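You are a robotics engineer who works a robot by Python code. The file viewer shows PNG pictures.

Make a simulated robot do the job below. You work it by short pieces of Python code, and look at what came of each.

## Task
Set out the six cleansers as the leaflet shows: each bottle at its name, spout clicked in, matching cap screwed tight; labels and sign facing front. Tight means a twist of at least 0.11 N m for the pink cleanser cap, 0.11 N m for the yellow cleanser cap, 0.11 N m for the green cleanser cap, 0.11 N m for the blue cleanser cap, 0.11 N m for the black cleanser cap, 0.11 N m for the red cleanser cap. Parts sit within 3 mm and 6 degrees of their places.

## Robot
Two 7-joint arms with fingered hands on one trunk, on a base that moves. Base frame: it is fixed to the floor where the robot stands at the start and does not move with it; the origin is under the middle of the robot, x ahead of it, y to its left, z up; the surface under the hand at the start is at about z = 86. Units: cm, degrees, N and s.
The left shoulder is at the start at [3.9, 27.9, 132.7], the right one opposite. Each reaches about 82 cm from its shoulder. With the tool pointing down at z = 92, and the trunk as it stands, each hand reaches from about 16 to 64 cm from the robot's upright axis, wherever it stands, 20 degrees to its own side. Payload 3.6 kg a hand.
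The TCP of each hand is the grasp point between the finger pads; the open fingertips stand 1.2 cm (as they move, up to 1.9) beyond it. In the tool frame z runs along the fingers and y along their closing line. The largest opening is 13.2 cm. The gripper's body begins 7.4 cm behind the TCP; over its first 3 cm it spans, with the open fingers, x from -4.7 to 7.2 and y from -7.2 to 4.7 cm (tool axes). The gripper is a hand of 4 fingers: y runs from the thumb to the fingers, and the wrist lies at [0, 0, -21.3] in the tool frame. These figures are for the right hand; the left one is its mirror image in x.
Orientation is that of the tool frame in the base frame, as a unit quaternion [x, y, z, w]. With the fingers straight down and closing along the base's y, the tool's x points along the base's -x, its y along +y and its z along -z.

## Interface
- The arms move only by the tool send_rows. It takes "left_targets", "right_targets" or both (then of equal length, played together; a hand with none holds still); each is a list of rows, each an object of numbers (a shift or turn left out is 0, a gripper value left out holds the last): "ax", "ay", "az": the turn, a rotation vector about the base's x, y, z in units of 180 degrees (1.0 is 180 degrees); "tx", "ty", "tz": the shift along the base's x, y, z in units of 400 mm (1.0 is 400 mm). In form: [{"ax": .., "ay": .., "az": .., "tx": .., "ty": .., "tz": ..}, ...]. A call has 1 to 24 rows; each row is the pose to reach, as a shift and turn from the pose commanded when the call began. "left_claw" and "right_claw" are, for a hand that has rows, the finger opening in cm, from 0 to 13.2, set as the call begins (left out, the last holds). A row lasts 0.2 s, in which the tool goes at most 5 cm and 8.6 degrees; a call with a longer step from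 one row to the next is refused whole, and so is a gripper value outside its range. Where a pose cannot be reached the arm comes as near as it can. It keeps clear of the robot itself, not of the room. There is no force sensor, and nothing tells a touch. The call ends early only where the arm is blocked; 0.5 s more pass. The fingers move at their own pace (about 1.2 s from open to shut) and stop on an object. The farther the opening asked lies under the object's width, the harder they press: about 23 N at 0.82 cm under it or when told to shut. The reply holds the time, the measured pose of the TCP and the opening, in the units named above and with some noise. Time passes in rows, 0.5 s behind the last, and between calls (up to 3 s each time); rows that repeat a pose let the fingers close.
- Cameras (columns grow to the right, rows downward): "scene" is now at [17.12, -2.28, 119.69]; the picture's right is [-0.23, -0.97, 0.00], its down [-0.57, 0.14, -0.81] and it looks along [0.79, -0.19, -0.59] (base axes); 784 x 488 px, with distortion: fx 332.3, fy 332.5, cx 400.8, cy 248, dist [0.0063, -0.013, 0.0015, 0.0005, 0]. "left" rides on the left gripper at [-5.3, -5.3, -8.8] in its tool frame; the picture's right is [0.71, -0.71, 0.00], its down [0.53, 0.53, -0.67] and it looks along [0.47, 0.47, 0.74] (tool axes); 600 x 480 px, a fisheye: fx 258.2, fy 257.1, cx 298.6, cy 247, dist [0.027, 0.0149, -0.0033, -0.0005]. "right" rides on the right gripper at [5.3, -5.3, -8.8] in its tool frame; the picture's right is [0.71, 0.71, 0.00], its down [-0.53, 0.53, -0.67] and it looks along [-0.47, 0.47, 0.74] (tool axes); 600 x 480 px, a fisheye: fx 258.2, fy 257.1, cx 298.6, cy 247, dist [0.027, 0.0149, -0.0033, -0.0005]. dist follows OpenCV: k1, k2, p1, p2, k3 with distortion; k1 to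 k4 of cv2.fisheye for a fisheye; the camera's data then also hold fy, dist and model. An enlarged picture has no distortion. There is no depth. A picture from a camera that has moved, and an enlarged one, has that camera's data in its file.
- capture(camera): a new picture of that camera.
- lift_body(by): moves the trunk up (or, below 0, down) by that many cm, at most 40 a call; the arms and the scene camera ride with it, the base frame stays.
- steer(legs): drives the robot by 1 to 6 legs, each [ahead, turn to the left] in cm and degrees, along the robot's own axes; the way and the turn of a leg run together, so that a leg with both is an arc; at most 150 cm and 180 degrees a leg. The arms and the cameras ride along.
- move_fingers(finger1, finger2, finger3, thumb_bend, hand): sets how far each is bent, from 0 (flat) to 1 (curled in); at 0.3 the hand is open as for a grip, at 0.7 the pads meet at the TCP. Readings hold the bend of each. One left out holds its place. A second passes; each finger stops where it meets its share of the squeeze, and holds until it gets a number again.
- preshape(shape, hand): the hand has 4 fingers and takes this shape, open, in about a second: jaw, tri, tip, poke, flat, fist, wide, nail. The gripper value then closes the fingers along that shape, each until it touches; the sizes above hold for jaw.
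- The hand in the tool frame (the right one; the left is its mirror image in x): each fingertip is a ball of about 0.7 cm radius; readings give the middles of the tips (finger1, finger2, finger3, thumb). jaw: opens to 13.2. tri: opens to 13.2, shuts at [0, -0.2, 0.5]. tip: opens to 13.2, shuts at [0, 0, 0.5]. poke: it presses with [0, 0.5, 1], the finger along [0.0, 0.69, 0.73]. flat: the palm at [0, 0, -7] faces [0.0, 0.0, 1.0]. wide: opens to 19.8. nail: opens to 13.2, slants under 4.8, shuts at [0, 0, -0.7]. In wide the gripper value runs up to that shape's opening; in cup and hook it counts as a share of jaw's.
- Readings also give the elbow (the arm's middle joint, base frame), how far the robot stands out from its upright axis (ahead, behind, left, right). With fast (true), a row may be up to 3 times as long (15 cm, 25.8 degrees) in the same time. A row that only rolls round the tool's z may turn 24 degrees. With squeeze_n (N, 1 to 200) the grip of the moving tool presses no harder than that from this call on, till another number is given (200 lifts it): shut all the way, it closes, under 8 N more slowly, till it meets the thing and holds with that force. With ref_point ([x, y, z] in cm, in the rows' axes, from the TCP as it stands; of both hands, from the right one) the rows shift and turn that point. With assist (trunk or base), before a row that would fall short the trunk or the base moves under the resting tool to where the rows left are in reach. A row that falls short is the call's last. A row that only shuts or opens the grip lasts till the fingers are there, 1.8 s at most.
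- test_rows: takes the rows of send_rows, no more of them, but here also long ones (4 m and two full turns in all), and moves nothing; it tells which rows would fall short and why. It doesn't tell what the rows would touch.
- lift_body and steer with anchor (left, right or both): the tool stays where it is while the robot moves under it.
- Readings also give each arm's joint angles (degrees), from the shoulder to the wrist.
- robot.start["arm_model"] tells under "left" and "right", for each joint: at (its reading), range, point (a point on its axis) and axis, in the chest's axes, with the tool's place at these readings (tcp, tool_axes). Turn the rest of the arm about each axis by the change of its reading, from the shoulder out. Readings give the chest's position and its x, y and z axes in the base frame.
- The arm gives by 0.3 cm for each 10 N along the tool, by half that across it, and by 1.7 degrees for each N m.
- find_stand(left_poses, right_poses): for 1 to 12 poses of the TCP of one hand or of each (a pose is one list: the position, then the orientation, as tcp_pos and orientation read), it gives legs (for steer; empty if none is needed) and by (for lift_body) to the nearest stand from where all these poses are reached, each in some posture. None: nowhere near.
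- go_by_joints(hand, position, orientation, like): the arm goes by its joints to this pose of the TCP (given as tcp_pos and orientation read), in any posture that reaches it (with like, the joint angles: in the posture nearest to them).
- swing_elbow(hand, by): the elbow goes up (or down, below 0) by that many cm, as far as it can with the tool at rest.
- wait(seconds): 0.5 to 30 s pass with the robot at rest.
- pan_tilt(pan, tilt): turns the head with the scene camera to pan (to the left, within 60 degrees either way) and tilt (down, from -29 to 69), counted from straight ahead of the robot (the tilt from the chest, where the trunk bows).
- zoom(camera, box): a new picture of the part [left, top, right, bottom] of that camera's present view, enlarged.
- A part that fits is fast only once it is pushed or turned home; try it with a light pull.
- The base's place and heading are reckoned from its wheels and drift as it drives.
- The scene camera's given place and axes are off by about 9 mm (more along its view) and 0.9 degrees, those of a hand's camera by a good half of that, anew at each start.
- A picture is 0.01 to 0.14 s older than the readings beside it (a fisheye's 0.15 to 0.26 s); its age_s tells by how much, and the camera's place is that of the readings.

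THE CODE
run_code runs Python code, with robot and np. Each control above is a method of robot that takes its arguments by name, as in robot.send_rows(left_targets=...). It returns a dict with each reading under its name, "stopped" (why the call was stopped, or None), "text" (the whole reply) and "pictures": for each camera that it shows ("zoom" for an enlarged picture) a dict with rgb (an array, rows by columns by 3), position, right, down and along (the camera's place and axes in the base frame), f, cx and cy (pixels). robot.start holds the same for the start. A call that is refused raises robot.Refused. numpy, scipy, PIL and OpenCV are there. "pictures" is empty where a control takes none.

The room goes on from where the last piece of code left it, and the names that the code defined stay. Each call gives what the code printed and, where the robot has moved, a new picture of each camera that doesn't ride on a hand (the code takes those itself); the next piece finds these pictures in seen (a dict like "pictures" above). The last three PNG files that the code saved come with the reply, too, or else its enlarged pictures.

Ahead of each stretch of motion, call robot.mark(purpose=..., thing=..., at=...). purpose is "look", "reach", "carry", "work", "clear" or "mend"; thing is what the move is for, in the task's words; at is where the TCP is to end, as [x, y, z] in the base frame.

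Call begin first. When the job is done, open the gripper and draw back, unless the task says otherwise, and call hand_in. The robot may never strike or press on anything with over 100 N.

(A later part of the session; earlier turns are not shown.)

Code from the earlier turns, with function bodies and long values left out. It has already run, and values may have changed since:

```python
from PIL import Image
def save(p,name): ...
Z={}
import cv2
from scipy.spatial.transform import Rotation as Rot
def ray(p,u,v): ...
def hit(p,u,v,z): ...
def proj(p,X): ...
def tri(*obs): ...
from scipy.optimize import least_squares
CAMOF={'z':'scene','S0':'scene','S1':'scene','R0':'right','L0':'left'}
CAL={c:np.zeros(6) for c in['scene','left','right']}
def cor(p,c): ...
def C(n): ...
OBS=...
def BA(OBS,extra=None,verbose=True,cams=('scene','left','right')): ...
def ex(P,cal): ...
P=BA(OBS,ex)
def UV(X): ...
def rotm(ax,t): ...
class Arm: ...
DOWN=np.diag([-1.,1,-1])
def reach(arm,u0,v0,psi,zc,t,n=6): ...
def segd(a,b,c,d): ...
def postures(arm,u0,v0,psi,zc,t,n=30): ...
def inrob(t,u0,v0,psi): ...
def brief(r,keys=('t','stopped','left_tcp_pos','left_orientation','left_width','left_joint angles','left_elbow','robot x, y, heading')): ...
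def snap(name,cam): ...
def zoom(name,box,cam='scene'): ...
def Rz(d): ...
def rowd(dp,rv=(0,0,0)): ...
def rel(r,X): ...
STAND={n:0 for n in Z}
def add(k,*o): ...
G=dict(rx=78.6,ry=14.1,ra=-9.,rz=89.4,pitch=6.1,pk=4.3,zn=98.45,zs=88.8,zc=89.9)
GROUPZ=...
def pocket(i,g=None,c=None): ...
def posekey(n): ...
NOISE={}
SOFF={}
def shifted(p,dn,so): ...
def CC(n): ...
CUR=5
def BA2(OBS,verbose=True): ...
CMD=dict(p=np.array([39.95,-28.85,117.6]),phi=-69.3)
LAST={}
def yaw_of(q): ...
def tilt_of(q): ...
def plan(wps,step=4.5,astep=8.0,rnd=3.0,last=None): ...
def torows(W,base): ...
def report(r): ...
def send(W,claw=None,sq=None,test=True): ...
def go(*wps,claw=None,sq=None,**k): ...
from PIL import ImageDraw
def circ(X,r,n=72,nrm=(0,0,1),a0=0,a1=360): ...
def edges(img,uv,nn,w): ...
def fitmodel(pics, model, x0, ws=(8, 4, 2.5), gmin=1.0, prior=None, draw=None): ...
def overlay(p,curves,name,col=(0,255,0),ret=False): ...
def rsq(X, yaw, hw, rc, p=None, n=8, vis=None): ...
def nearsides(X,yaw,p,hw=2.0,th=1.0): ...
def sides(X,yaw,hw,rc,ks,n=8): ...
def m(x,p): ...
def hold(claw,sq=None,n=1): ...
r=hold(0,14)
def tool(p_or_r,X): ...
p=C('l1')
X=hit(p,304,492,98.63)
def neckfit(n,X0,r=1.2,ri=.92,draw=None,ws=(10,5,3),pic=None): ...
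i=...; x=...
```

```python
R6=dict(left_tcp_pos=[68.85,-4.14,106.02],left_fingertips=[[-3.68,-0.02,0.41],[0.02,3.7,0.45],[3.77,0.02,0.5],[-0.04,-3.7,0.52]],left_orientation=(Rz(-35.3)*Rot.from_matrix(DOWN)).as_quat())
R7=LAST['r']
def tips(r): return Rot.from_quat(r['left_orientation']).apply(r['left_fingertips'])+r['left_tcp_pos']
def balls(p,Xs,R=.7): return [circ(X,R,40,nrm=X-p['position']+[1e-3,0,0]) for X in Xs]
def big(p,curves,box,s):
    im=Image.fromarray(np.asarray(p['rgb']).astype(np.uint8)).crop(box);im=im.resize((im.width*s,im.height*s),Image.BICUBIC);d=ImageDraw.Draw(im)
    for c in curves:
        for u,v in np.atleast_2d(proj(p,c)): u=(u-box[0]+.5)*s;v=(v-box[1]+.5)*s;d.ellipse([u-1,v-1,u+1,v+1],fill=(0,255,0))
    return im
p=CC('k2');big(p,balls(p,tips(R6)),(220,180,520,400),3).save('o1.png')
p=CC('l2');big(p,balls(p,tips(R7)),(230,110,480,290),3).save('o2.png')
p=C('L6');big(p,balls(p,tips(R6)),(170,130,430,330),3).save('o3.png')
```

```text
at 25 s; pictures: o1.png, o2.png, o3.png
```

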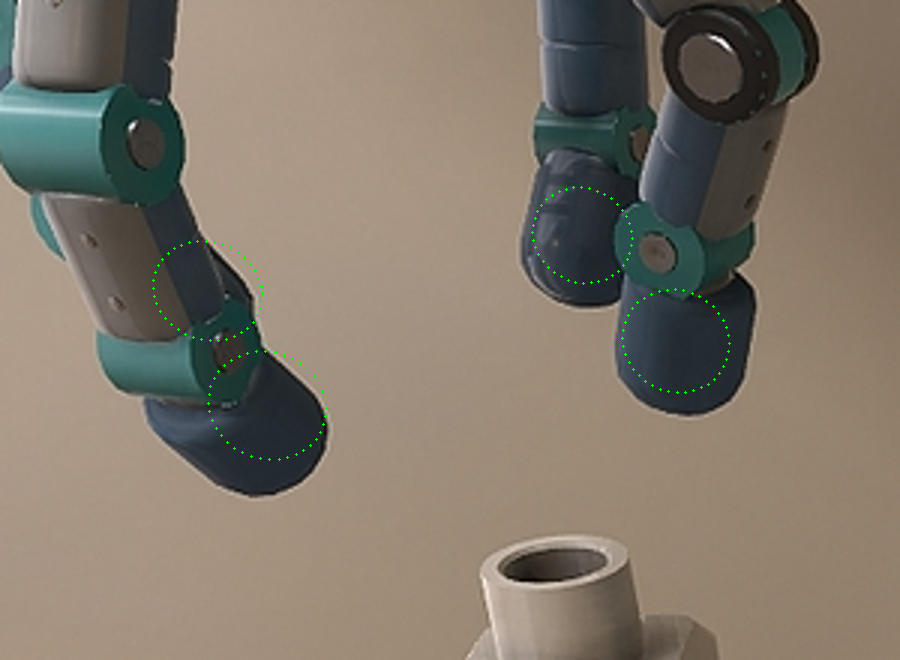

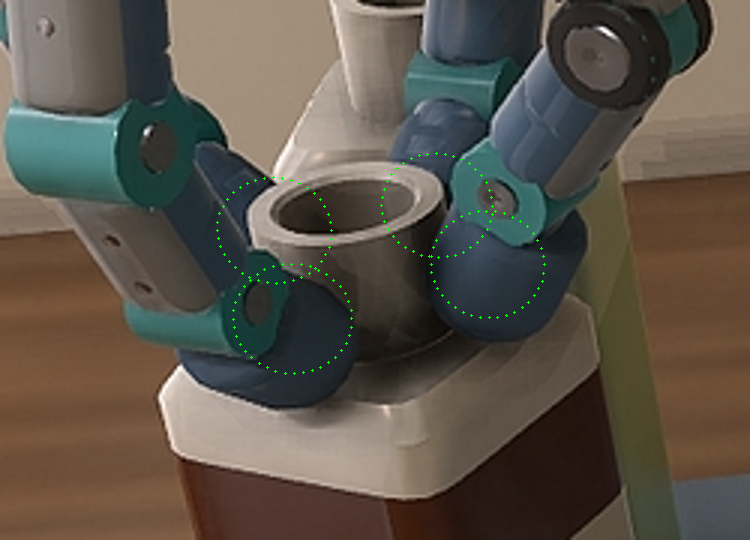

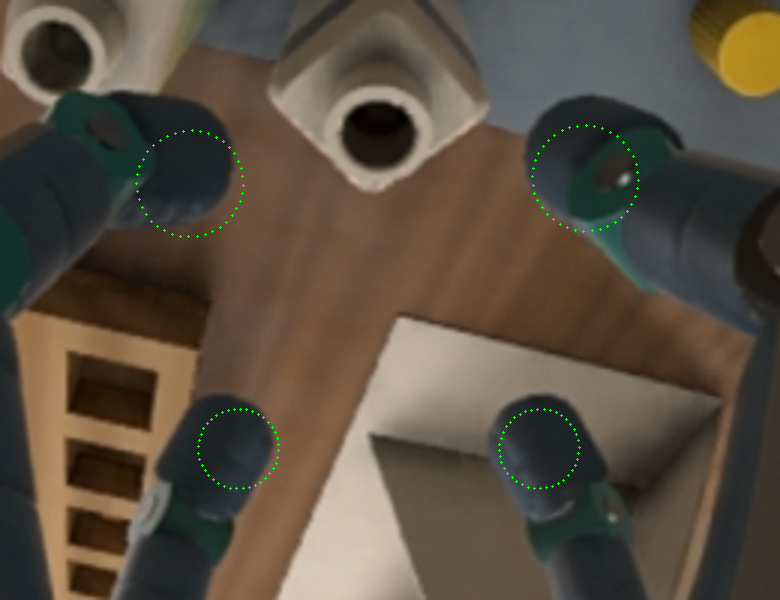

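```python
SIZE=[];FIXED=[]
G['rn']=1.2
def setobs(k,n,uv):
    OBS[k]=[o for o in OBS.get(k,[]) if o[0]!=n]+[(n,float(uv[0]),float(uv[1]))]
def addneck(n,k,uv,ws=(4,3,2)):
    x,i,uv,d=neckfit(n,hit(C(n),*uv,G['zn']),ws=ws);setobs(k,n,uv);SIZE.append((n,k,d/1.2));return x,i
for n,k,uv in[('k1','soapN',(294,475)),('k4','aloeN',(199,533)),('l3','aloeN',(351,500)),('k5','milkN',(257,438)),('i1','milkN',(324,321))]: addneck(n,k,uv)
GROUPZ['soap2N']='zn';print(addneck('l1','soap2N',(304,500),ws=(14,6,3)));setobs('soap2N','l2',(345,180))
add('sp4',('l3',419,244));add('sp3',('l3',556,294));add('yellow',('l4',165,352));add('matFL',('l4',262,577))
T6=tips(R6)
FIXED+=[('k2',T6[2],(220+262/3,180+430/3),4.),('k2',T6[3],(220+683/3,180+350/3),4.),('k2',T6[0],(220+578/3,180+246/3),4.)]
def BA2(OBS,verbose=True):
    cams=['scene','left','right'];gk=list(G);free=[k for k in OBS if not(k[0]=='p' and k[1].isdigit())]
    pk=sorted({posekey(n) for k in OBS for n,_,_ in OBS[k]});st=sorted({STAND.get(n,CUR) for k in OBS for n,_,_ in OBS[k]}-{CUR})
    X0=[]
    for k in free:
        if k in P: X=P[k]
        elif k in GROUPZ: n,u,v=OBS[k][0];X=hit(CC(n),u,v,G[GROUPZ[k]])
        else: X=tri(*[(CC(n),u,v) for n,u,v in OBS[k]])[0]
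        X0.append(X)
    x0=np.concatenate([CAL[c] for c in cams]+[[G[k] for k in gk]]+[NOISE.get(k,np.zeros(6)) for k in pk]+[SOFF.get(s,np.zeros(3)) for s in st]+X0)
    by={}
    for k in OBS:
        for n,u,v in OBS[k]: by.setdefault(n,[]).append((k,u,v))
    def unpack(x):
        i=0;cal={}
        for c in cams: cal[c]=x[i:i+6];i+=6
        g=dict(zip(gk,x[i:i+len(gk)]));i+=len(gk);no={};so={}
        for k in pk: no[k]=x[i:i+6];i+=6
        for s in st: so[s]=x[i:i+3];i+=3
        Q=dict(zip(free,x[i:].reshape(-1,3)))
        for k in OBS:
            if k not in Q: Q[k]=pocket(int(k[1]),g,k[2:])
        return cal,g,no,so,Q
    PK={n:posekey(n) for n in by}
    def res(x):
        cal,g,no,so,Q=unpack(x);r=[];pc={}
        for n,l in by.items():
            p=pc[n]=cor(shifted(Z[n],no[PK[n]],so.get(STAND.get(n,CUR),np.zeros(3))),cal[CAMOF[n]])
            r.append(((proj(p,[Q[k] for k,_,_ in l]).reshape(-1,2)-[(u,v) for _,u,v in l])/(0.8+p['f']*0.0003)).ravel())
        r.append([(np.linalg.norm(Q[k]-pc[n]['position'])/(d*g['rn'])-1)/(.002+.0002*d) for n,k,d in SIZE])
        for n,X,uv,sg in FIXED: r.append((proj(pc[n],X)-uv)/sg)
        for c in cams:
            s=1 if c=='scene' else .55
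            r+=[cal[c][:3]/(s*np.array([.5,.5,.8])),cal[c][3:]/(s*.55)]
        for k in pk: r.append(no[k]/[.09,.09,.09,.07,.07,.07])
        for s in st: r.append(so[s]/[1,1,.7])
        r.append([(Q[k][2]-g[GROUPZ[k]])/.02 for k in free if k in GROUPZ])
        return np.concatenate(r)
    s=least_squares(res,x0,loss='soft_l1',max_nfev=40)
    cal,g,no,so,Q=unpack(s.x);CAL.update(cal);G.update({k:float(v) for k,v in g.items()});NOISE.update(no);SOFF.update(so);P.update(Q)
    cov=np.linalg.pinv(s.jac.T@s.jac);sd=np.sqrt(np.diag(cov))
    print(CAL,'\nsd left',sd[6:12],'cost',round(s.cost,1),len(s.fun));print({k:round(v,3) for k,v in G.items()},SOFF)
    for k in OBS:
        e=[(n,round(float(np.linalg.norm(proj(CC(n),P[k])-[u,v])),1)) for n,u,v in OBS[k]]
        if (verbose and k in free) or max(x[1] for x in e)>3.5: print(k,P[k],[x for x in e if x[1]>2])
BA2(OBS)
print(NOISE)
print([(n,k,round(np.linalg.norm(P[k]-CC(n)['position'])/d,3)) for n,k,d in SIZE])
```

```text
(array([68.81, -3.9 , 98.99]), 0.78)
{'scene': array([ 0.9 , -0.37,  0.75, -0.39,  0.61, -0.54]), 'left': array([ 0.15,  0.06,  0.3 ,  0.06, -0.14, -0.09]), 'right': array([-0.22,  0.52,  0.06, -0.15, -0.52, -0.56])} 
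sd left [0.23 0.14 0.15 0.1  0.13 0.14] cost 87.9 436
{'rx': 78.541, 'ry': 15.162, 'ra': -7.966, 'rz': 89.712, 'pitch': 6.21, 'pk': 4.291, 'zn': 98.922, 'zs': 89.214, 'zc': 90.237, 'rn': 1.201} {0: array([ 0.09, -0.24,  0.71])}
matFL [42.59  3.28 86.87] [('c1', 2.5)]
leafback [65.4  11.16 86.1 ] []
rackTFR [74.23 11.74 89.71] [('d1', 2.4), ('e2', 2.1)]
rackBFR [74.29 11.78 86.07] []
rackTBR [84.02 10.36 89.71] []
pink [44.13 -9.66 90.24] [('k5', 2.5)]
yellow [55.85 -5.87 90.24] []
sp1 [ 49.89 -14.66  89.21] [('e1', 2.6)]
sp2 [ 53.25 -19.48  89.21] []
sp3 [ 69.69 -12.25  89.22] []
sp4 [ 76.09 -12.79  89.21] [('i1', 2.7)]
sp5 [ 65.07 -44.47  89.22] []
redcap [ 39.99 -32.44  90.23] [('e3', 2.2)]
honeyN [ 45.77 -38.21  98.92] [('a2', 2.4)]
hibN [ 58.05 -29.37  98.93] []
clayN [ 63.77 -36.81  98.92] []
milkN [ 56.49 -12.89  98.93] []
soapN [68.78 -4.06 98.92] []
aloeN [76.18 -5.07 98.92] []
leafTR [ 61.38  11.81 112.43] []
green [ 68.77 -25.65  90.24] [('e3', 2.2)]
sp6 [ 68.32 -16.25  89.21] [('i1', 2.6)]
blue [ 41.03 -25.46  90.24] []
black [ 53.05 -41.45  90.24] []
soap2N [68.75 -3.78 98.92] []
{('left', np.float64(36.99), np.float64(-35.98), np.float64(126.22)): array([-0.03,  0.02, -0.04, -0.03,  0.04,  0.  ]), ('left', np.float64(49.65), np.float64(12.2), np.float64(118.34)): array([-0.01,  0.03,  0.03,  0.01,  0.  ,  0.02]), ('right', np.float64(26.12), np.float64(-21.88), np.float64(118.69)): array([ 0.03,  0.  ,  0.02, -0.01, -0.02,  0.  ]), ('scene', np.float64(16.42), np.float64(4.69), np.float64(120.22)): array([-0.01, -0.01, -0.05, -0.  ,  0.05, -0.02]), ('scene', np.float64(17.12), np.float64(-2.28), np.float64(119.69)): array([-0.01, -0.03,  0.01, -0.01,  0.02, -0.02]), ('scene', np.float64(20.3), np.float64(-4.55), np.float64(120.68)): array([ 0.  , -0.02, -0.02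, -0.05, -0.01,  0.03]), ('left', np.float64(70.15), np.float64(-11.65), np.float64(114.62)): array([-0.08, -0.13,  0.2 ,  0.08,  0.02, -0.01]), ('scene', np.float64(20.27), np.float64(-4.47), np.float64(120.69)): array([ 0.02,  0.03,  0.03,  0.01, -0.02,  0.01]), ('left', np.float64(70.23), np.float64(-11.63), np.float64(107.1)): array([ 0.08,  0.07, -0.13, -0.02, -0.05, -0.01]), ('scene', np.float64(20.28), np.float64(-4.48), np.float64(120.69)): array([ 0.01, -0.01,  0.03, -0.  , -0.02, -0.  ])}
[('k1', 'soapN', np.float64(1.203)), ('k4', 'aloeN', np.float64(1.2)), ('l3', 'aloeN', np.float64(1.203)), ('k5', 'milkN', np.float64(1.2)), ('i1', 'milkN', np.float64(1.197)), ('l1', 'soap2N', np.float64(1.201))]
at 25 s; pictures: none, as the robot has not moved
```

```python
OFFC=[]
def fixpose(p):
    r=LAST['r'];M=np.stack([p['right'],p['down'],p['along']],1);p=dict(p);p['rawpos']=np.array(p['position'])
    Rt=Rot.from_quat(r['left_orientation']).as_matrix();OFFC.append(Rt.T@(p['rawpos']-r['left_tcp_pos']))
    w=0.5 if np.linalg.norm(np.array(r['left_tcp_pos'])-CMD['p']-BIAS)<.4 else 0
    tcp=w*(CMD['p']+BIAS)+(1-w)*np.array(r['left_tcp_pos'])
    Rtc=M@MT.T
    p['position']=tcp+Rtc@CAMOFF;p['tcp']=tcp;p['Rt']=Rtc;return p
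BIAS=np.array([-.03,-.05,0.]);CAMOFF=np.array([-5.4,-5.4,-8.65])
MT=Rot.from_quat(R7['left_orientation']).as_matrix().T@np.stack([Z['L7'][k] for k in('right','down','along')],1)
print(MT.round(4))
s2=np.sqrt(.5);ca=0.7428;sa=np.sqrt(1-ca*ca);MT=np.array([[s2,s2*ca,s2*sa],[-s2,s2*ca,s2*sa],[0,-sa,ca]]);print(MT.round(4))
def snap(name,cam='left'):
    p=robot.capture(camera=cam)['pictures'][cam];p=fixpose(p) if cam=='left' else p;Z[name]=p;CAMOF[name]=cam;STAND[name]=CUR;save(p,name+'.png');return p
def zoom(name,box,cam='left'):
    p=robot.zoom(camera=cam,box=[int(b) for b in box])['pictures']['zoom'];p=fixpose(p) if cam=='left' else p;Z[name]=p;CAMOF[name]=cam;STAND[name]=CUR;save(p,name+'.png');return p
for n in Z:
    STAND.setdefault(n,CUR)
robot.mark(purpose='carry',thing='black soap bottle',at=[82.8,45.9,98.5])
r=go([69,-3.95,103,-35],[73,5,105,-20],[77.5,13.5,104,-3])
print(r['left_fingertips'])
snap('L8');zoom('m1',[235,90,365,280]);zoom('m2',[90,150,250,310],'scene');print(OFFC)
```

```text
[[ 0.71  0.53  0.47]
 [-0.71  0.53  0.47]
 [ 0.   -0.67  0.74]]
[[ 0.71  0.53  0.47]
 [-0.71  0.53  0.47]
 [ 0.   -0.67  0.74]]
t 26.9 stop None cmd [ 77.5  13.5 104. ] -3.0 err [ 0.24 -0.49 -0.03] dyaw 0.1 tilt [-0.11  0.  ] w 2.07 
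   q [28.3, 123.0, -80.4, 101.7, -56.7, 42.7, -49.8] elb [60.67, 25.91, 145.49] chest [8.2, 6.19, 131.08]
[[-1.29, -0.02, 0.43], [-0.02, 1.46, 0.39], [1.96, 0.05, 0.52], [0.02, -1.56, 0.48]]
[array([-5.34, -5.5 , -8.71]), array([-5.34, -5.5 , -8.71])]
at 27 s; pictures: scene, L8.png, m1.png, m2.png
```

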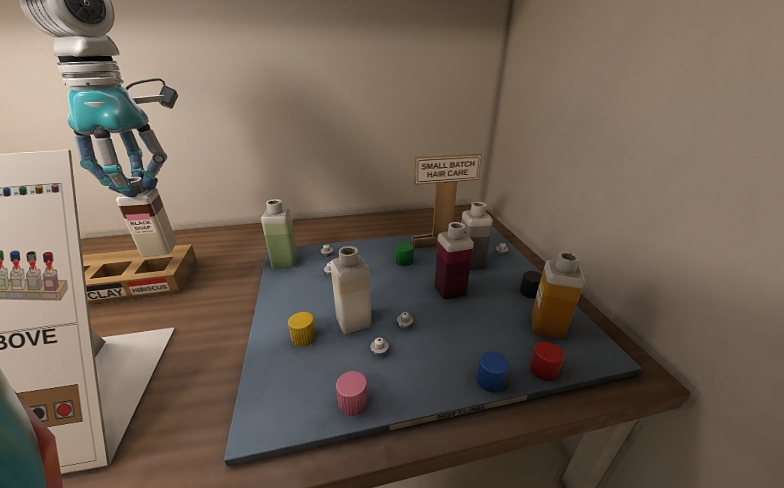

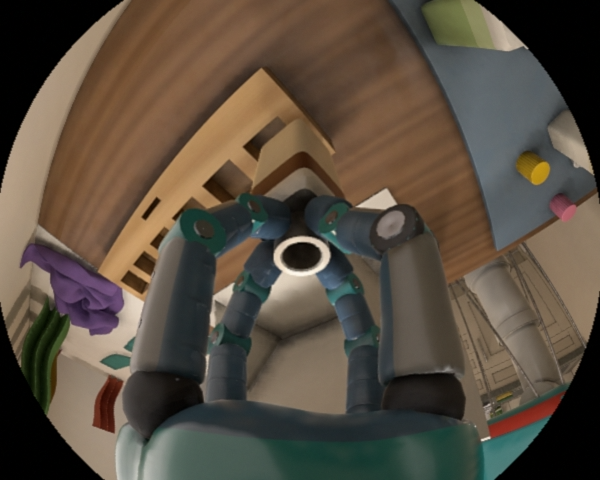

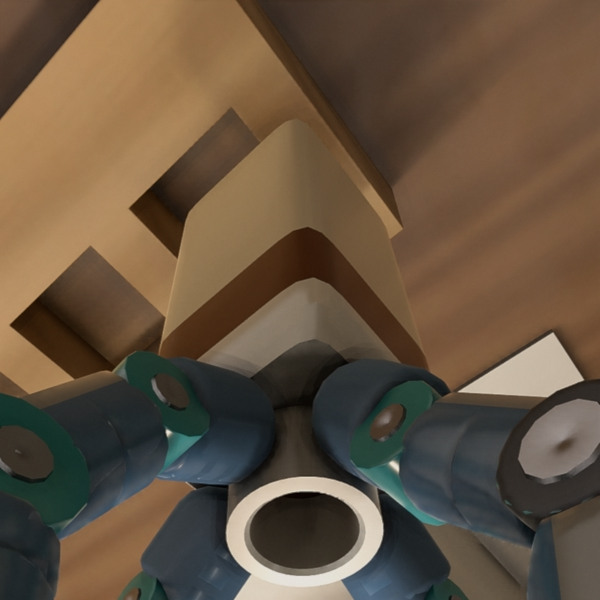

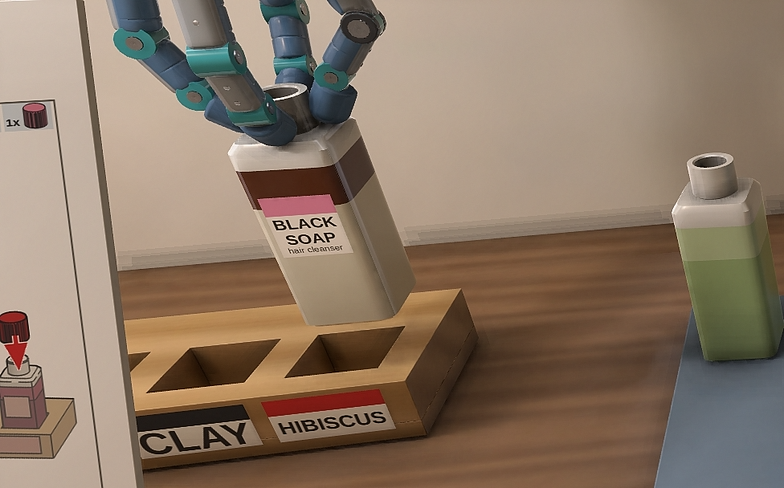

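```python
zoom('m3',[90,55,345,310]);zoom('m4',[480,135,585,255])
def rackcurves(g,pk=(1,2,3,4,5,6),outer=True):
    cs=[]
    for i in pk: cs+=rsq(pocket(i,g),g['ra'],g['pk']/2,.3,n=8)
    return cs
p=C('m3');overlay(p,rackcurves(G)+[P['rackTFR'],P['rackTBR']],'o1')
overlay(CC('m2'),rackcurves(G)+[P['rackTFR'],P['rackTBR'],circ(P['aloeN'],1.2)],'o2')
print(proj(C('m4'),[P['yellow'],P['pink'],P['matFL']]))
Image.open('m4.png').save('o3.png')
```

```text
[[376.22 474.55]
 [451.03 530.23]
 [270.39 590.3 ]]
at 27 s; pictures: o1.png, o2.png, o3.png
```

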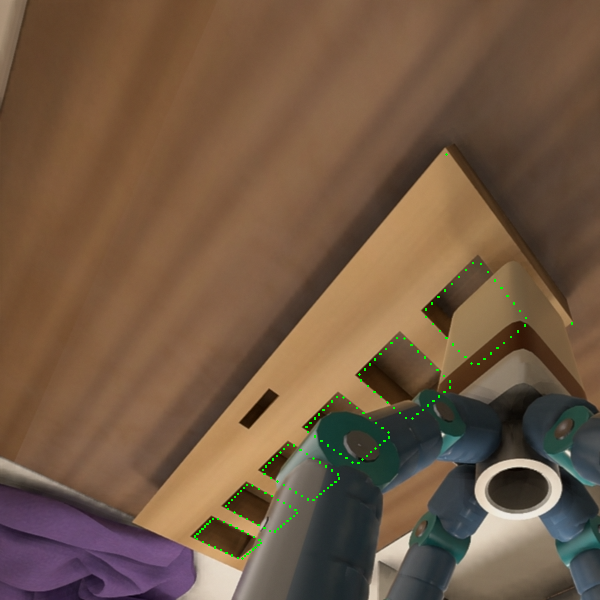

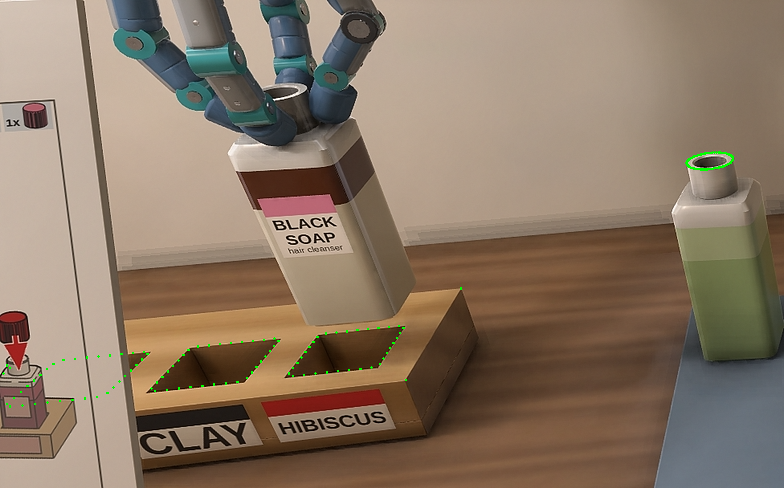

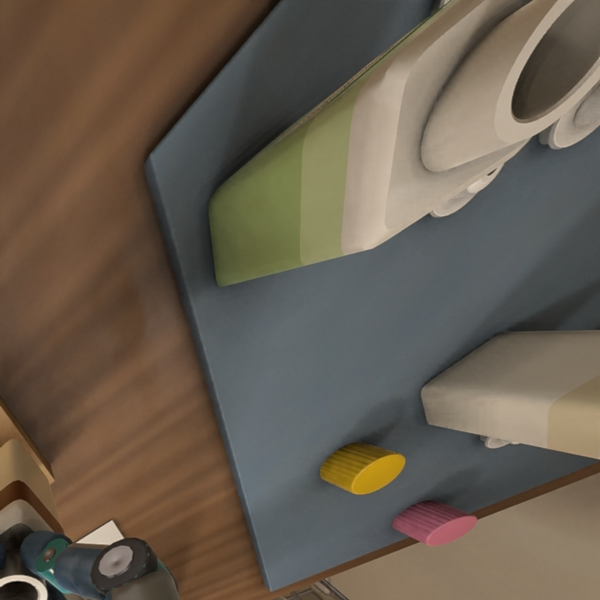

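```python
def sub(n,u,v,w=4):
    g=cv2.cvtColor(np.asarray(Z[n]['rgb']).astype(np.uint8),cv2.COLOR_RGB2GRAY).astype(np.float32)
    c=cv2.cornerSubPix(g,np.array([[[u,v]]],np.float32),(w,w),(-1,-1),(3,40,.01))[0,0]
    return c if np.hypot(c[0]-u,c[1]-v)<2.5 else np.array([u,v])
def addc(n,d):
    for k,(u,v) in d.items(): setobs(k,n,sub(n,u,v))
addc('m3',dict(rackTBR=(446,148),rackTBL=(133,522),p6BR=(478,255),p6BL=(421,310),p5BR=(400,331),p5BL=(355,374),p4BR=(338,392),p4BL=(303,426),p3BR=(288,441),p3BL=(258,470),p2BR=(247,482),p2BL=(222,505),p1BR=(212,516),p1BL=(191,537),p1FL=(240,559),slotBR=(270,389),slotFR=(279,395),slotFL=(248,429),slotBL=(239,424)))
addc('m1',dict(p6BR=(232,107),p6BL=(129,208),p5BR=(91,246),p5BL=(10,325),leafback=(554,331)))
addc('m2',dict(p6BL=(318,335),p6BR=(405,326),p6FR=(379,369),p6FL=(284,378),p5BL=(191,347),p5BR=(281,339),p5FR=(245,382),p5FL=(148,392),rackTBR=(461,289),rackTFR=(407,381)))
addc('i3',dict(slotFR=(240,326),slotBR=(229,327),slotBL=(256,355),slotFL=(266,354),rackTBL=(343,459)))
for k in['slotFR','slotBR','slotBL','slotFL','rackTBL']: GROUPZ[k]='rz'
setobs('yellow','m4',(379,474));setobs('pink','m4',(451,530));setobs('matFL','m4',(272,591))
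BA2(OBS,False);print(NOISE[posekey('m3')]);print({k:P[k] for k in P if k.startswith('slot') or k.startswith('rack')})
BOT=dict(hw=2.05,d1=3.1,d2=5.1,db=12.0,hw2=1.82,ds=1.75)
def bottle_curves(x,p,ks,B=None,neck=True,top=(),band=True,bottom=True,vert=True):
    B=B or BOT;R=Rot.from_rotvec(np.radians([x[4],x[5],0])).as_matrix();o=np.zeros(3);yaw=x[3];cs=[]
    if band: cs+=sides([0,0,-B['d1']],yaw,B['hw'],.6,ks)+sides([0,0,-B['d2']],yaw,B['hw'],.6,ks)
    if bottom: cs+=sides([0,0,-B['db']],yaw,B['hw'],.7,ks)
    if top: cs+=sides([0,0,-B['ds']],yaw,B['hw2'],.6,top)
    if neck: cs+=[circ(o,1.2,40),circ(o,.92,40)]
    return [c@R.T+x[:3] for c in cs]
p=CC('m1');q=CC('m2');x0=np.r_[neckfit('m1',hit(p,305,530,104.5),pic=p)[0],172,0,0];print(x0)
KS={id(p):nearsides(x0[:3],172,p),id(q):nearsides(x0[:3],172,q)}
def m(x,pp):
    B=dict(BOT,hw=x[6],d1=x[7],d2=x[8],db=x[9]);cs=bottle_curves(x,pp,KS[id(pp)],B,neck=pp is p)
    return cs
x,i=fitmodel([p,q],m,np.r_[x0,2.08,3.1,5.1,11.9],ws=(12,6,3),draw='o1');print(x,i);overlay(q,m(x,q),'o2')
```

```text
{'scene': array([ 0.83, -0.39,  0.82, -0.39,  0.67, -0.51]), 'left': array([ 0.05,  0.03,  0.36,  0.05, -0.15, -0.06]), 'right': array([-0.21,  0.56,  0.11, -0.14, -0.53, -0.51])} 
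sd left [0.18 0.13 0.14 0.08 0.12 0.13] cost 100.5 537
{'rx': 78.692, 'ry': 15.155, 'ra': -8.041, 'rz': 89.663, 'pitch': 6.214, 'pk': 4.322, 'zn': 98.886, 'zs': 89.174, 'zc': 90.196, 'rn': 1.202} {0: array([ 0.15, -0.26,  0.69])}
[-0.03  0.07 -0.06  0.01 -0.01  0.17]
{'rackTFR': array([74.36, 11.71, 89.66]), 'rackBFR': array([74.43, 11.77, 86.03]), 'rackTBR': array([84.24, 10.34, 89.66]), 'rackTBL': array([89.78, 49.02, 89.66]), 'slotBR': array([85.68, 27.74, 89.66]), 'slotFR': array([85.01, 27.84, 89.66]), 'slotFL': array([85.59, 31.91, 89.66]), 'slotBL': array([86.26, 31.84, 89.66])}
[ 77.3   13.27 104.37 172.     0.     0.  ]
[ 77.35  13.21 104.45 172.34   0.93  -1.77   2.16   2.92   4.93  11.97] 0.87
at 27 s; pictures: o1.png, o2.png
```

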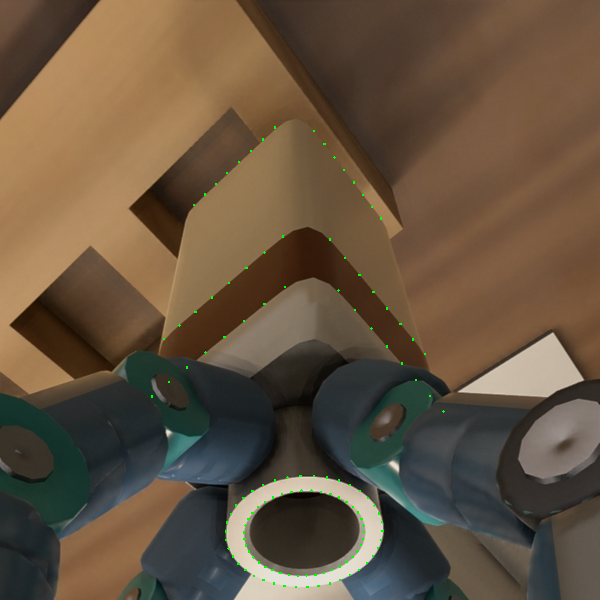

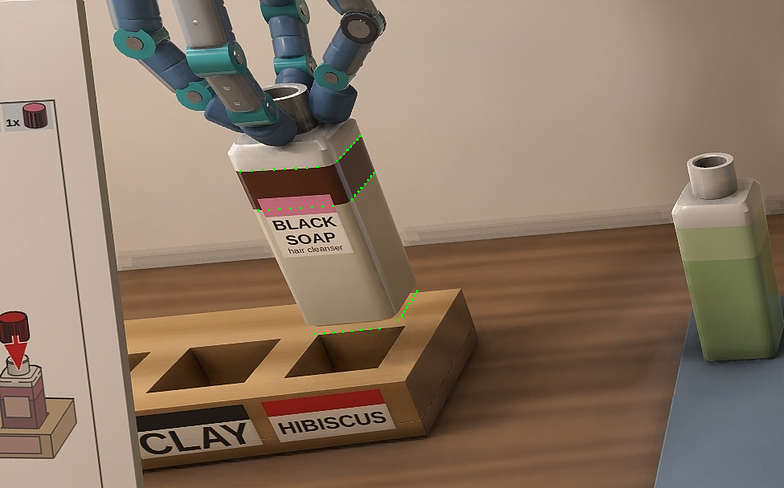

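```python
def silh(x,p,B,z0,z1,n=10):
    R=Rot.from_rotvec(np.radians([x[4],x[5],0])).as_matrix();c=R.T@(np.array(p['position'])-x[:3]);yaw=np.radians(x[3]);a=B['hw']-B['rc']
    cs=np.array([[np.cos(yaw+np.pi/4+k*np.pi/2),np.sin(yaw+np.pi/4+k*np.pi/2)] for k in range(4)])*a*np.sqrt(2);out=[]
    b0=np.arctan2(-c[1],-c[0])
    for sg in(1,-1):
        best=None
        for cc in cs:
            d=cc-c[:2];D=np.linalg.norm(d);an=np.arctan2(d[1],d[0])+sg*np.arcsin(min(1,B['rc']/D));sc=sg*((an-b0+np.pi)%(2*np.pi)-np.pi)
            if best is None or sc>best[0]: best=(sc,cc+B['rc']*sg*np.array([-np.sin(an),np.cos(an)]))
        out.append(np.c_[np.tile(best[1],(n,1)),-np.linspace(z0,z1,n)]@R.T+x[:3])
    return out
pics=[CC('k1'),CC('j1'),CC('a1'),CC('d2')];X=P['soapN'];KS={id(pp):nearsides(X,140,pp) for pp in pics}
def m(x,pp):
    B=dict(hw=x[4],rc=x[5],d1=x[6],d2=x[7],db=x[8],hw2=x[9],ds=x[10]);y=np.r_[x[:4],0,0]
    return bottle_curves(y,pp,KS[id(pp)],B,top=(0,1,2,3) if pp is pics[0] else ())+silh(y,pp,B,3,11)
x,i=fitmodel(pics,m,np.r_[X,140,2.1,.5,3,5,11.65,1.85,1.7],ws=(6,4,2.5),draw='o1');print(x,i)
big(pics[1],m(x,pics[1]),(140,60,320,310),3).save('o2.png')
```

```text
[ 68.91  -4.07  98.9  139.65   2.12   0.62   2.99   4.99  11.6    1.85   1.63] 0.75
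at 27 s; pictures: o1.png, o2.png
```

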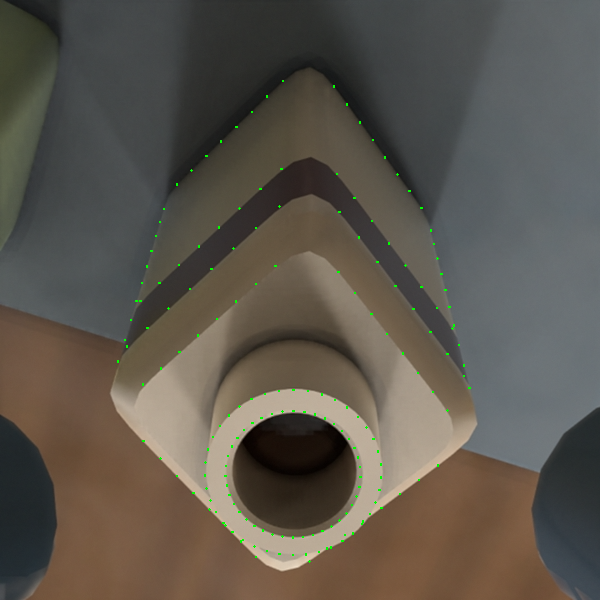

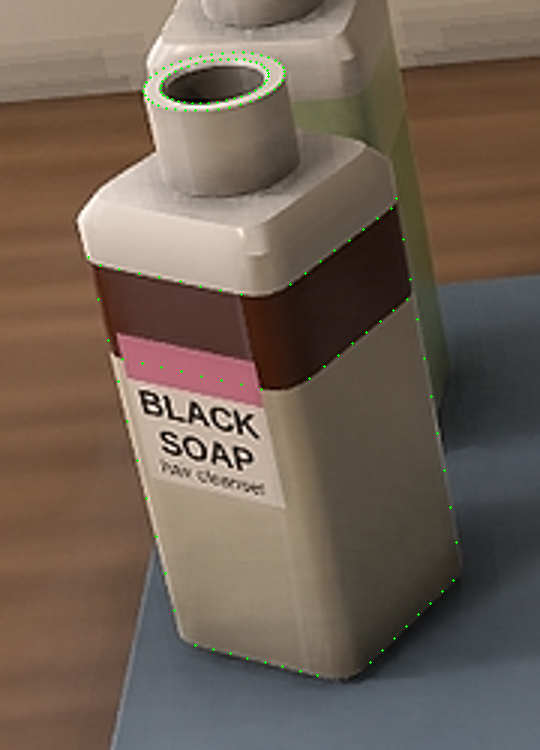

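```python
BOT=dict(hw=2.11,rc=.6,d1=3.0,d2=5.0,db=11.6,hw2=1.85,ds=1.62)
def fitbottle(pics,x0,top=(),band=True,draw='o1',tiltprior=5,ws=(10,5,3),z0=4.5):
    KS={id(pp):nearsides(np.array(x0[:3]),x0[3],pp) for pp in pics}
    def m(x,pp):
        hand=pp is pics[0]
        return bottle_curves(x,pp,KS[id(pp)],BOT,neck=hand,top=top if hand else (),band=band)+silh(x,pp,BOT,z0,11,14)
    x,i=fitmodel(pics,m,x0,ws=ws,draw=draw,prior=[9,9,9,90,tiltprior,tiltprior])
    if len(pics)>1: overlay(pics[1],m(x,pics[1]),'o2')
    return x,i
def botbottom(x): return x[:3]+Rot.from_rotvec(np.radians([x[4],x[5],0])).apply([0,0,-11.8])
p=CC('m1');q=CC('m2')
x,i=fitbottle([p],[77.3,13.27,104.4,172,0,0]);print(x,i,botbottom(x))
x,i=fitbottle([p,q],x);print(x,i,botbottom(x),Z['m1']['tcp']+NOISE[posekey('m1')][:3])
```

```text
[ 77.36  13.19 104.47 172.07   0.46  -2.28] 0.9 [77.83 13.29 92.68]
[ 77.37  13.18 104.48 172.25   0.52  -2.23] 0.9 [77.83 13.29 92.69] [ 77.71  13.08 103.91]
at 27 s; pictures: o1.png, o2.png
```

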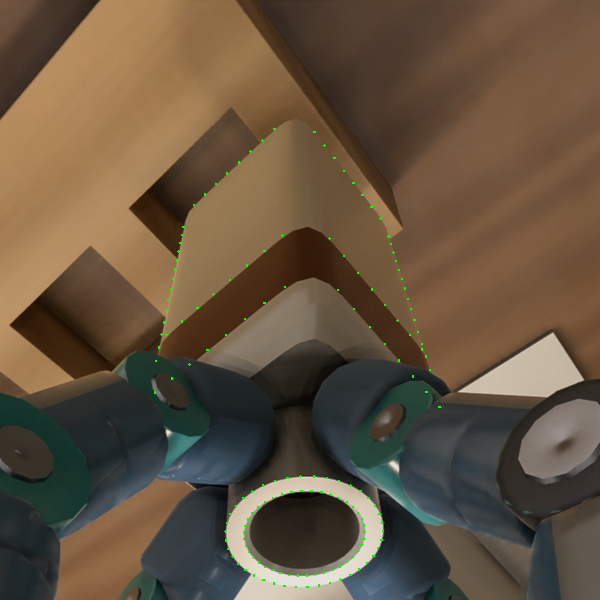

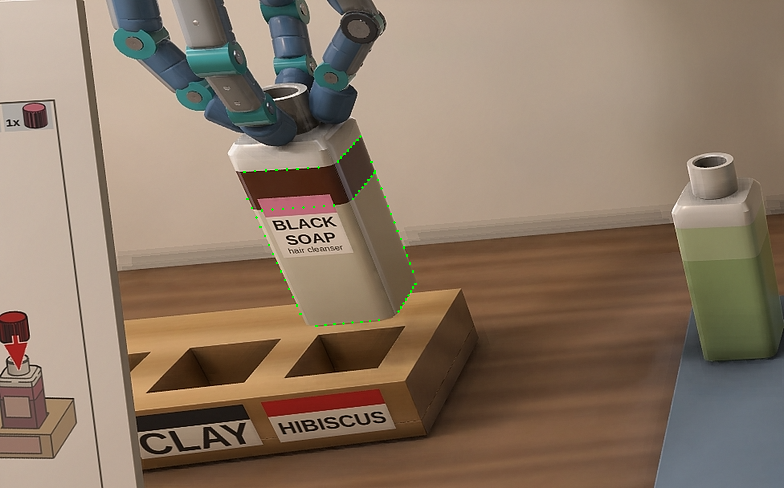

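```python
CMD['tilt']=np.zeros(2)
def state(): return np.r_[CMD['p'],CMD['phi'],CMD['tilt']]
def RofW(w): return Rot.from_rotvec(np.radians([w[4],w[5],0]))*Rz(w[3])
def plan(wps,step=4.5,astep=7.8,rnd=3.0,last=None):
    pts=[state()]+[np.r_[np.array(w,float),np.zeros(6-len(w))] for w in wps]
    dense=[pts[0]]
    for i in range(1,len(pts)):
        if i<len(pts)-1 and rnd>0:
            a,b,c=pts[i-1],pts[i],pts[i+1];la=np.linalg.norm((a-b)[:3])+1e-6;lc=np.linalg.norm((c-b)[:3])+1e-6
            s=b+(a-b)*min(.5,rnd/la);e=b+(c-b)*min(.5,rnd/lc)
            for t in np.linspace(0,1,9): dense.append((1-t)**2*s+2*t*(1-t)*b+t*t*e)
        else: dense.append(pts[i])
    D=np.array(dense);d=np.diff(D,axis=0);L=np.r_[0,np.cumsum(np.maximum(np.linalg.norm(d[:,:3],axis=1),np.linalg.norm(d[:,3:],axis=1)*step/astep)+1e-9)]
    tot=L[-1]
    for n in range(1,200):
        i=np.arange(n);v=np.minimum(1,np.minimum((i+1)*.45,(n-i)*(last or .3)))
        if v.sum()*step>=tot: break
    S=np.cumsum(v)/v.sum()*tot
    return np.stack([np.interp(S,L,D[:,k]) for k in range(6)],1)
def torows(W,base): return [rowd(w[:3]-base[:3],np.degrees((RofW(w)*RofW(base).inv()).as_rotvec())) for w in W]
def report(r):
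    LAST['r']=r;e=np.array(r['left_tcp_pos'])-CMD['p']
    er=np.degrees((Rot.from_quat(r['left_orientation'])*(RofW(state())*Rot.from_matrix(DOWN)).inv()).as_rotvec())
    print('t',r['t'],'stop',r['stopped'],'cmd',state(),'err',e,'rot',er,'w',r['left_width'],'\n   q',r['left_joint angles'],'elb',r['left_elbow'],'clr',round(clear(r),1))
def clear(r):
    w=np.array(r['left_tcp_pos'])+Rot.from_quat(r['left_orientation']).apply([0,0,-21.3]);a=P['leafTR'];return segd(np.array(r['left_elbow']),w,a,a+[5.9,42,0])
def send(W,claw=None,sq=None,test=True):
    W=np.atleast_2d(np.array(W,float))
    for i in range(0,len(W),24):
        ch=W[i:i+24];rows=torows(ch,state());kw={}
        if test:
            t=robot.test_rows(left_targets=rows)['text']
            if not t.startswith('every row'): raise RuntimeError(t)
        if claw is not None and i==0: kw['left_claw']=claw
        if sq is not None and i==0: kw['squeeze_n']=sq
        r=robot.send_rows(left_targets=rows,**kw);CMD['p']=ch[-1,:3].copy();CMD['phi']=float(ch[-1,3]);CMD['tilt']=ch[-1,4:].copy();report(r)
        if r['stopped']: print(r['text']);raise RuntimeError('stopped')
    return r
def hold(claw,sq=None,n=1): return send([state()]*n,claw,sq,test=False)
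def fixpose(p):
    r=LAST['r'];M=np.stack([p['right'],p['down'],p['along']],1);p=dict(p);p['rawpos']=np.array(p['position'])
    Rt=Rot.from_quat(r['left_orientation']).as_matrix();OFFC.append(Rt.T@(p['rawpos']-r['left_tcp_pos']))
    Rtc=M@MT.T;tcp=.5*np.array(r['left_tcp_pos'])+.5*(p['rawpos']-Rtc@CAMOFF)
    p['position']=tcp+Rtc@CAMOFF;p['tcp']=tcp;p['Rt']=Rtc;return p
def aligned(x,tcp,target,yaw_t=None):
    """state that puts the held thing (point x[:3], yaw x[3], tilt x[4:6], seen with the TCP at tcp) upright with that point at target"""
    dy=0 if yaw_t is None else (yaw_t-x[3]+180)%360-180
    dR=Rz(dy)*Rot.from_rotvec(np.radians([x[4],x[5],0])).inv();Rn=dR*RofW(state())
    zax=Rn.apply([0,0,1]);tv=np.cross([0,0,1],zax);tv=tv/(np.linalg.norm(tv)+1e-12)*np.degrees(np.arccos(min(1,zax[2])))
    Ry=Rot.from_rotvec(np.radians(tv)).inv()*Rn;ph=np.degrees(Ry.as_rotvec()[2]);ph=CMD['phi']+dy+(ph-CMD['phi']-dy+180)%360-180
    newtcp=np.array(target)-dR.apply(x[:3]-tcp)
    return np.r_[newtcp,ph,tv[:2]]
tcp=Z['m1']['tcp']+NOISE[posekey('m1')][:3]
w=aligned(x,tcp,pocket(1)+[0,0,11.85+1.3],180+G['ra']);print(w)
r=go(np.r_[w[:2]-[.6,4],103.5,w[3:]],w)
snap('L9');zoom('n1',[235,90,365,280]);zoom('n2',[200,20,400,220])
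```

```text
[ 83.36  45.82 102.23  -3.3   -0.51   2.23]
t 29.4 stop None cmd [ 83.36  45.82 102.23  -3.3   -0.51   2.23] err [ 0.25 -0.22  0.19] rot [ 0.11  0.08 -0.15] w 2.07 
   q [1.3, 95.8, -134.0, 37.2, 45.1, 70.7, -139.5] elb [63.7, 27.23, 132.12] clr 17.9
at 29 s; pictures: scene, L9.png, n1.png, n2.png
```

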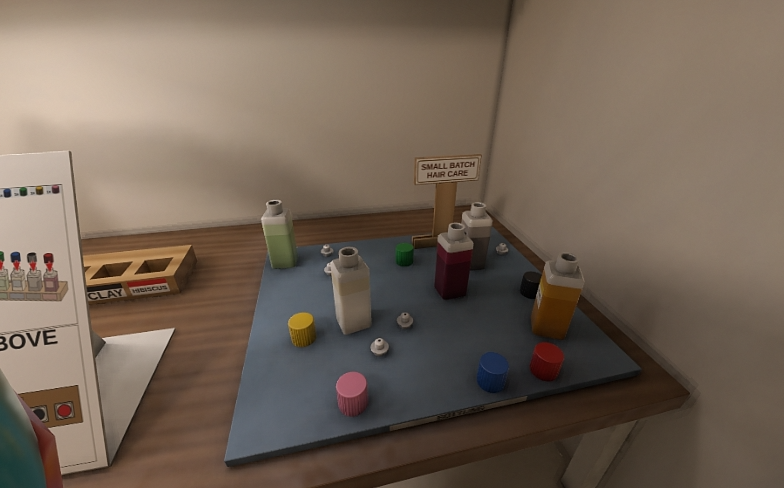

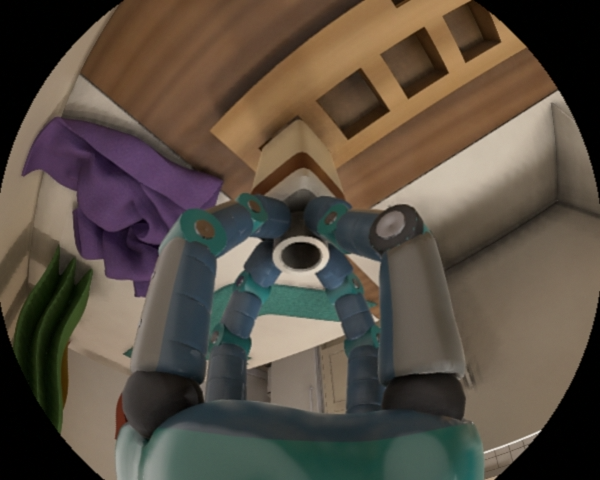

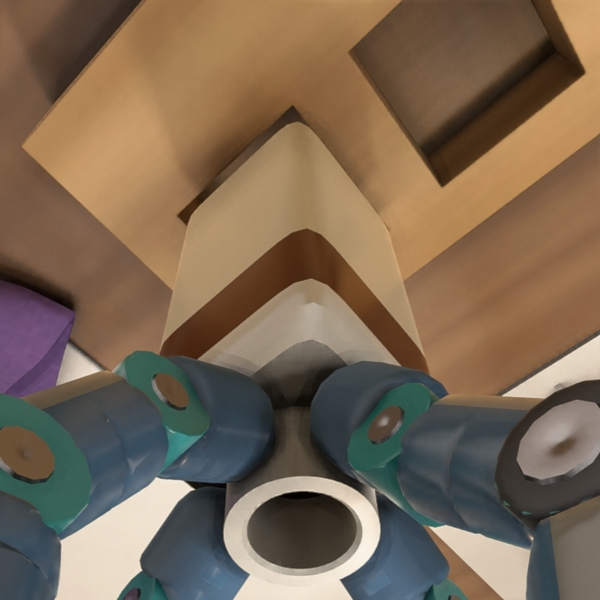

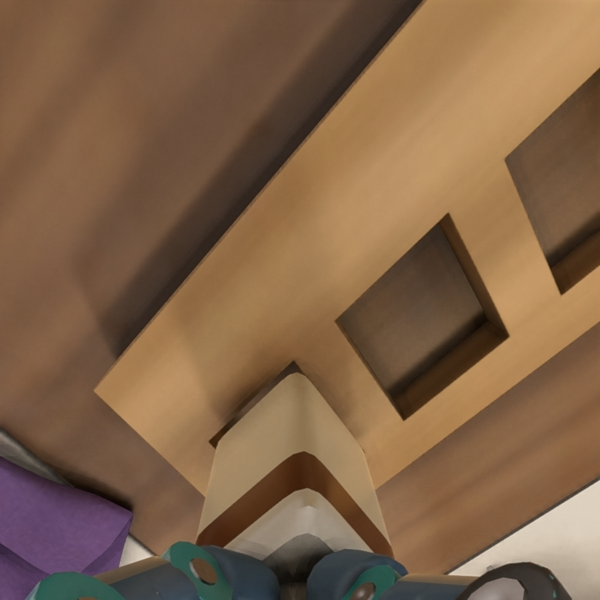

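```python
addc('n1',dict(p1BR=(293,106),p1BL=(177,215),p2BL=(349,52),p2FL=(442,187),p2FR=(585,72),rackTBL=(23,147)))
addc('n2',dict(p2BR=(448,213),p2BL=(335,321),p2FL=(404,420),p2FR=(510,336),p3BL=(505,159),p3FL=(561,295),p1BR=(294,361),p1BL=(209,441),rackTBL=(95,390)))
BA2(OBS,False);print(NOISE[posekey('n1')])
p=CC('n1');tcp=Z['n1']['tcp']+NOISE[posekey('n1')][:3]
x,i=fitbottle([p],np.r_[tcp+[-.3,.1,.55],172,0,0]);print(x,i,botbottom(x),pocket(1),tcp)
overlay(CC('n2'),rackcurves(G),'o2')
```

```text
{'scene': array([ 0.84, -0.37,  0.79, -0.37,  0.68, -0.49]), 'left': array([ 0.05, -0.01,  0.36,  0.06, -0.18, -0.04]), 'right': array([-0.21,  0.51,  0.08, -0.16, -0.56, -0.5 ])} 
sd left [0.18 0.12 0.13 0.07 0.1  0.11] cost 106.6 573
{'rx': 78.75, 'ry': 15.165, 'ra': -8.093, 'rz': 89.645, 'pitch': 6.217, 'pk': 4.357, 'zn': 98.874, 'zs': 89.152, 'zc': 90.169, 'rn': 1.203} {0: array([ 0.15, -0.23,  0.68])}
[-0.04 -0.02 -0.08 -0.   -0.    0.01]
[ 83.37  45.64 102.82 171.9   -0.18   0.51] 0.92 [83.27 45.6  91.02] [83.13 45.94 89.65] [ 83.64  45.49 102.31]
at 29 s; pictures: o1.png, o2.png
```

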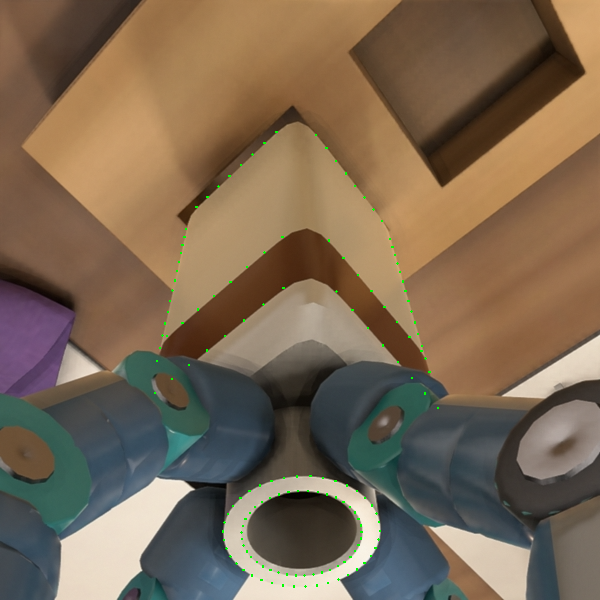

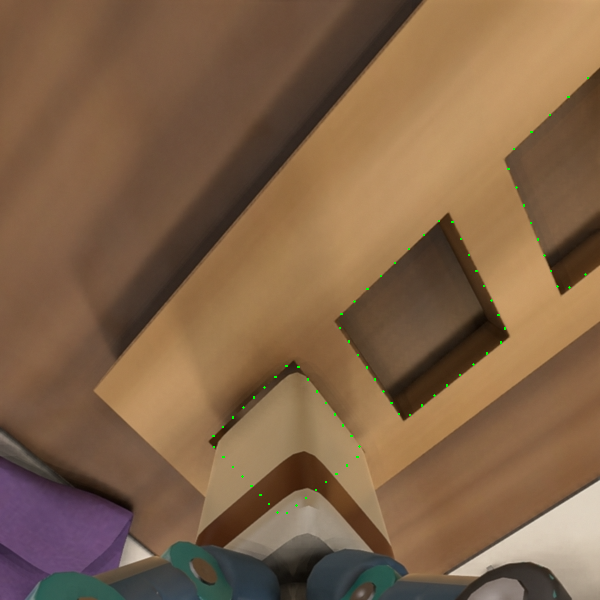

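```python
def relalign(x,tcp,target,yaw_t=None):
    w=aligned(x,tcp,target,yaw_t);w[:3]+=CMD['p']-tcp;return w
def dz(w,d): return np.array(w)+[0,0,d,0,0,0]
w=relalign(x,tcp,pocket(1)+[0,0,11.8],180+G['ra']);print(w)
r=send([dz(w,.9),dz(w,.5),dz(w,.1),dz(w,-.3),dz(w,-.8)])
zoom('n3',[235,90,365,280])
def check(n,x0,i,band=True):
    p=C(n);x,q=fitbottle([p],x0,band=band);return x,q
p=C('n3');x2,i=fitbottle([p],np.r_[p['tcp']+[-.3,.1,.55],172,0,0]);print(x2,i,botbottom(x2),x2[:3]-p['tcp'])
```

```text
[ 83.11  46.12 100.85  -3.29  -0.33   1.72]
t 30.9 stop None cmd [ 83.11  46.12 100.05  -3.29  -0.33   1.72] err [ 0.12 -0.11 -0.08] rot [-0.31  0.02 -0.03] w 2.05 
   q [-4.5, 93.1, -126.1, 36.0, 44.2, 67.9, -139.5] elb [63.44, 27.91, 131.19] clr 16.2
[ 82.97  46.09 100.52 171.76  -0.99  -0.07] 0.9 [82.99 45.88 88.73] [-0.26  0.17  0.51]
at 31 s; pictures: scene, n3.png, o1.png
```

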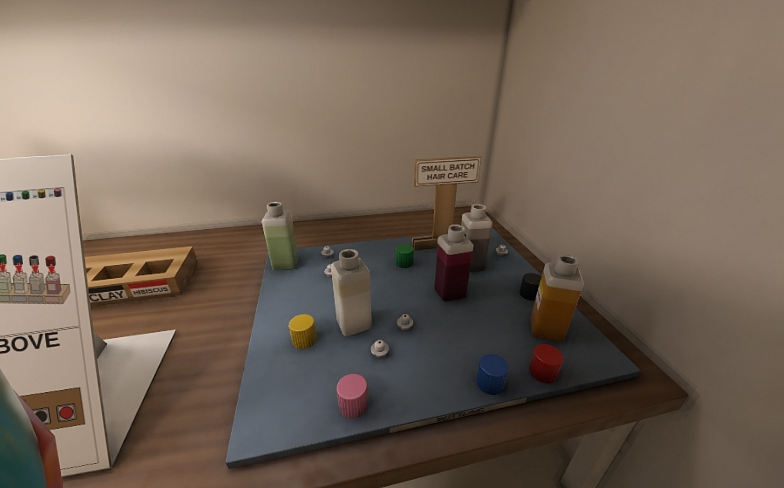

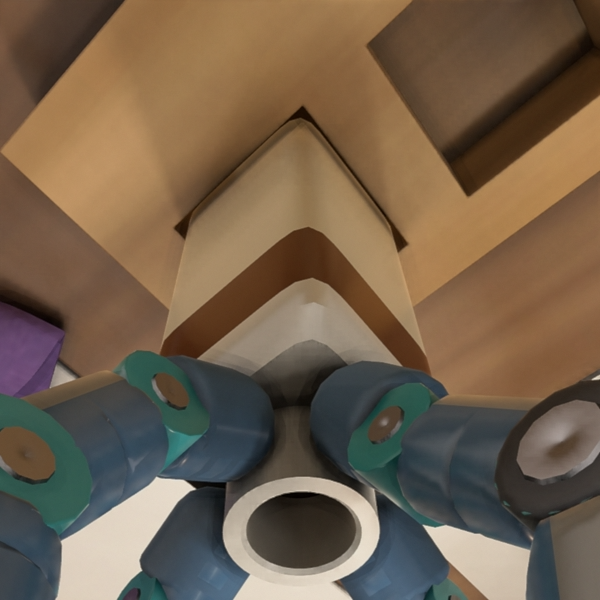

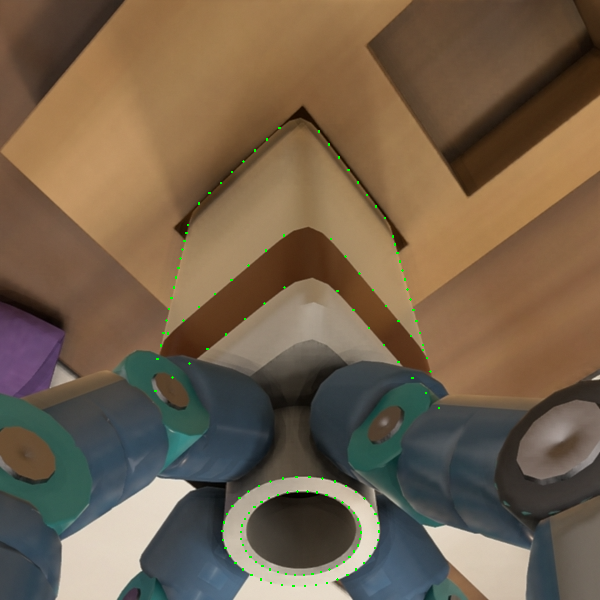

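```python
def zunder(p,X,u,v):
    o,d=ray(p,u,v);t=((X[:2]-o[:2])@d[:2])/(d[:2]@d[:2]);return o+d*t
print(zunder(CC('n1'),pocket(2,c='FR'),555,50),pocket(2,c='FR'),zunder(CC('n2'),pocket(2,c='FR'),488,320),zunder(CC('k3'),pocket(6,c='BL'),143,161))
```

```text
[79.79 37.93 87.05] [79.79 37.94 89.65] [79.79 37.92 87.16] [81.2  17.02 87.09]
at 31 s; pictures: none, as the robot has not moved
```

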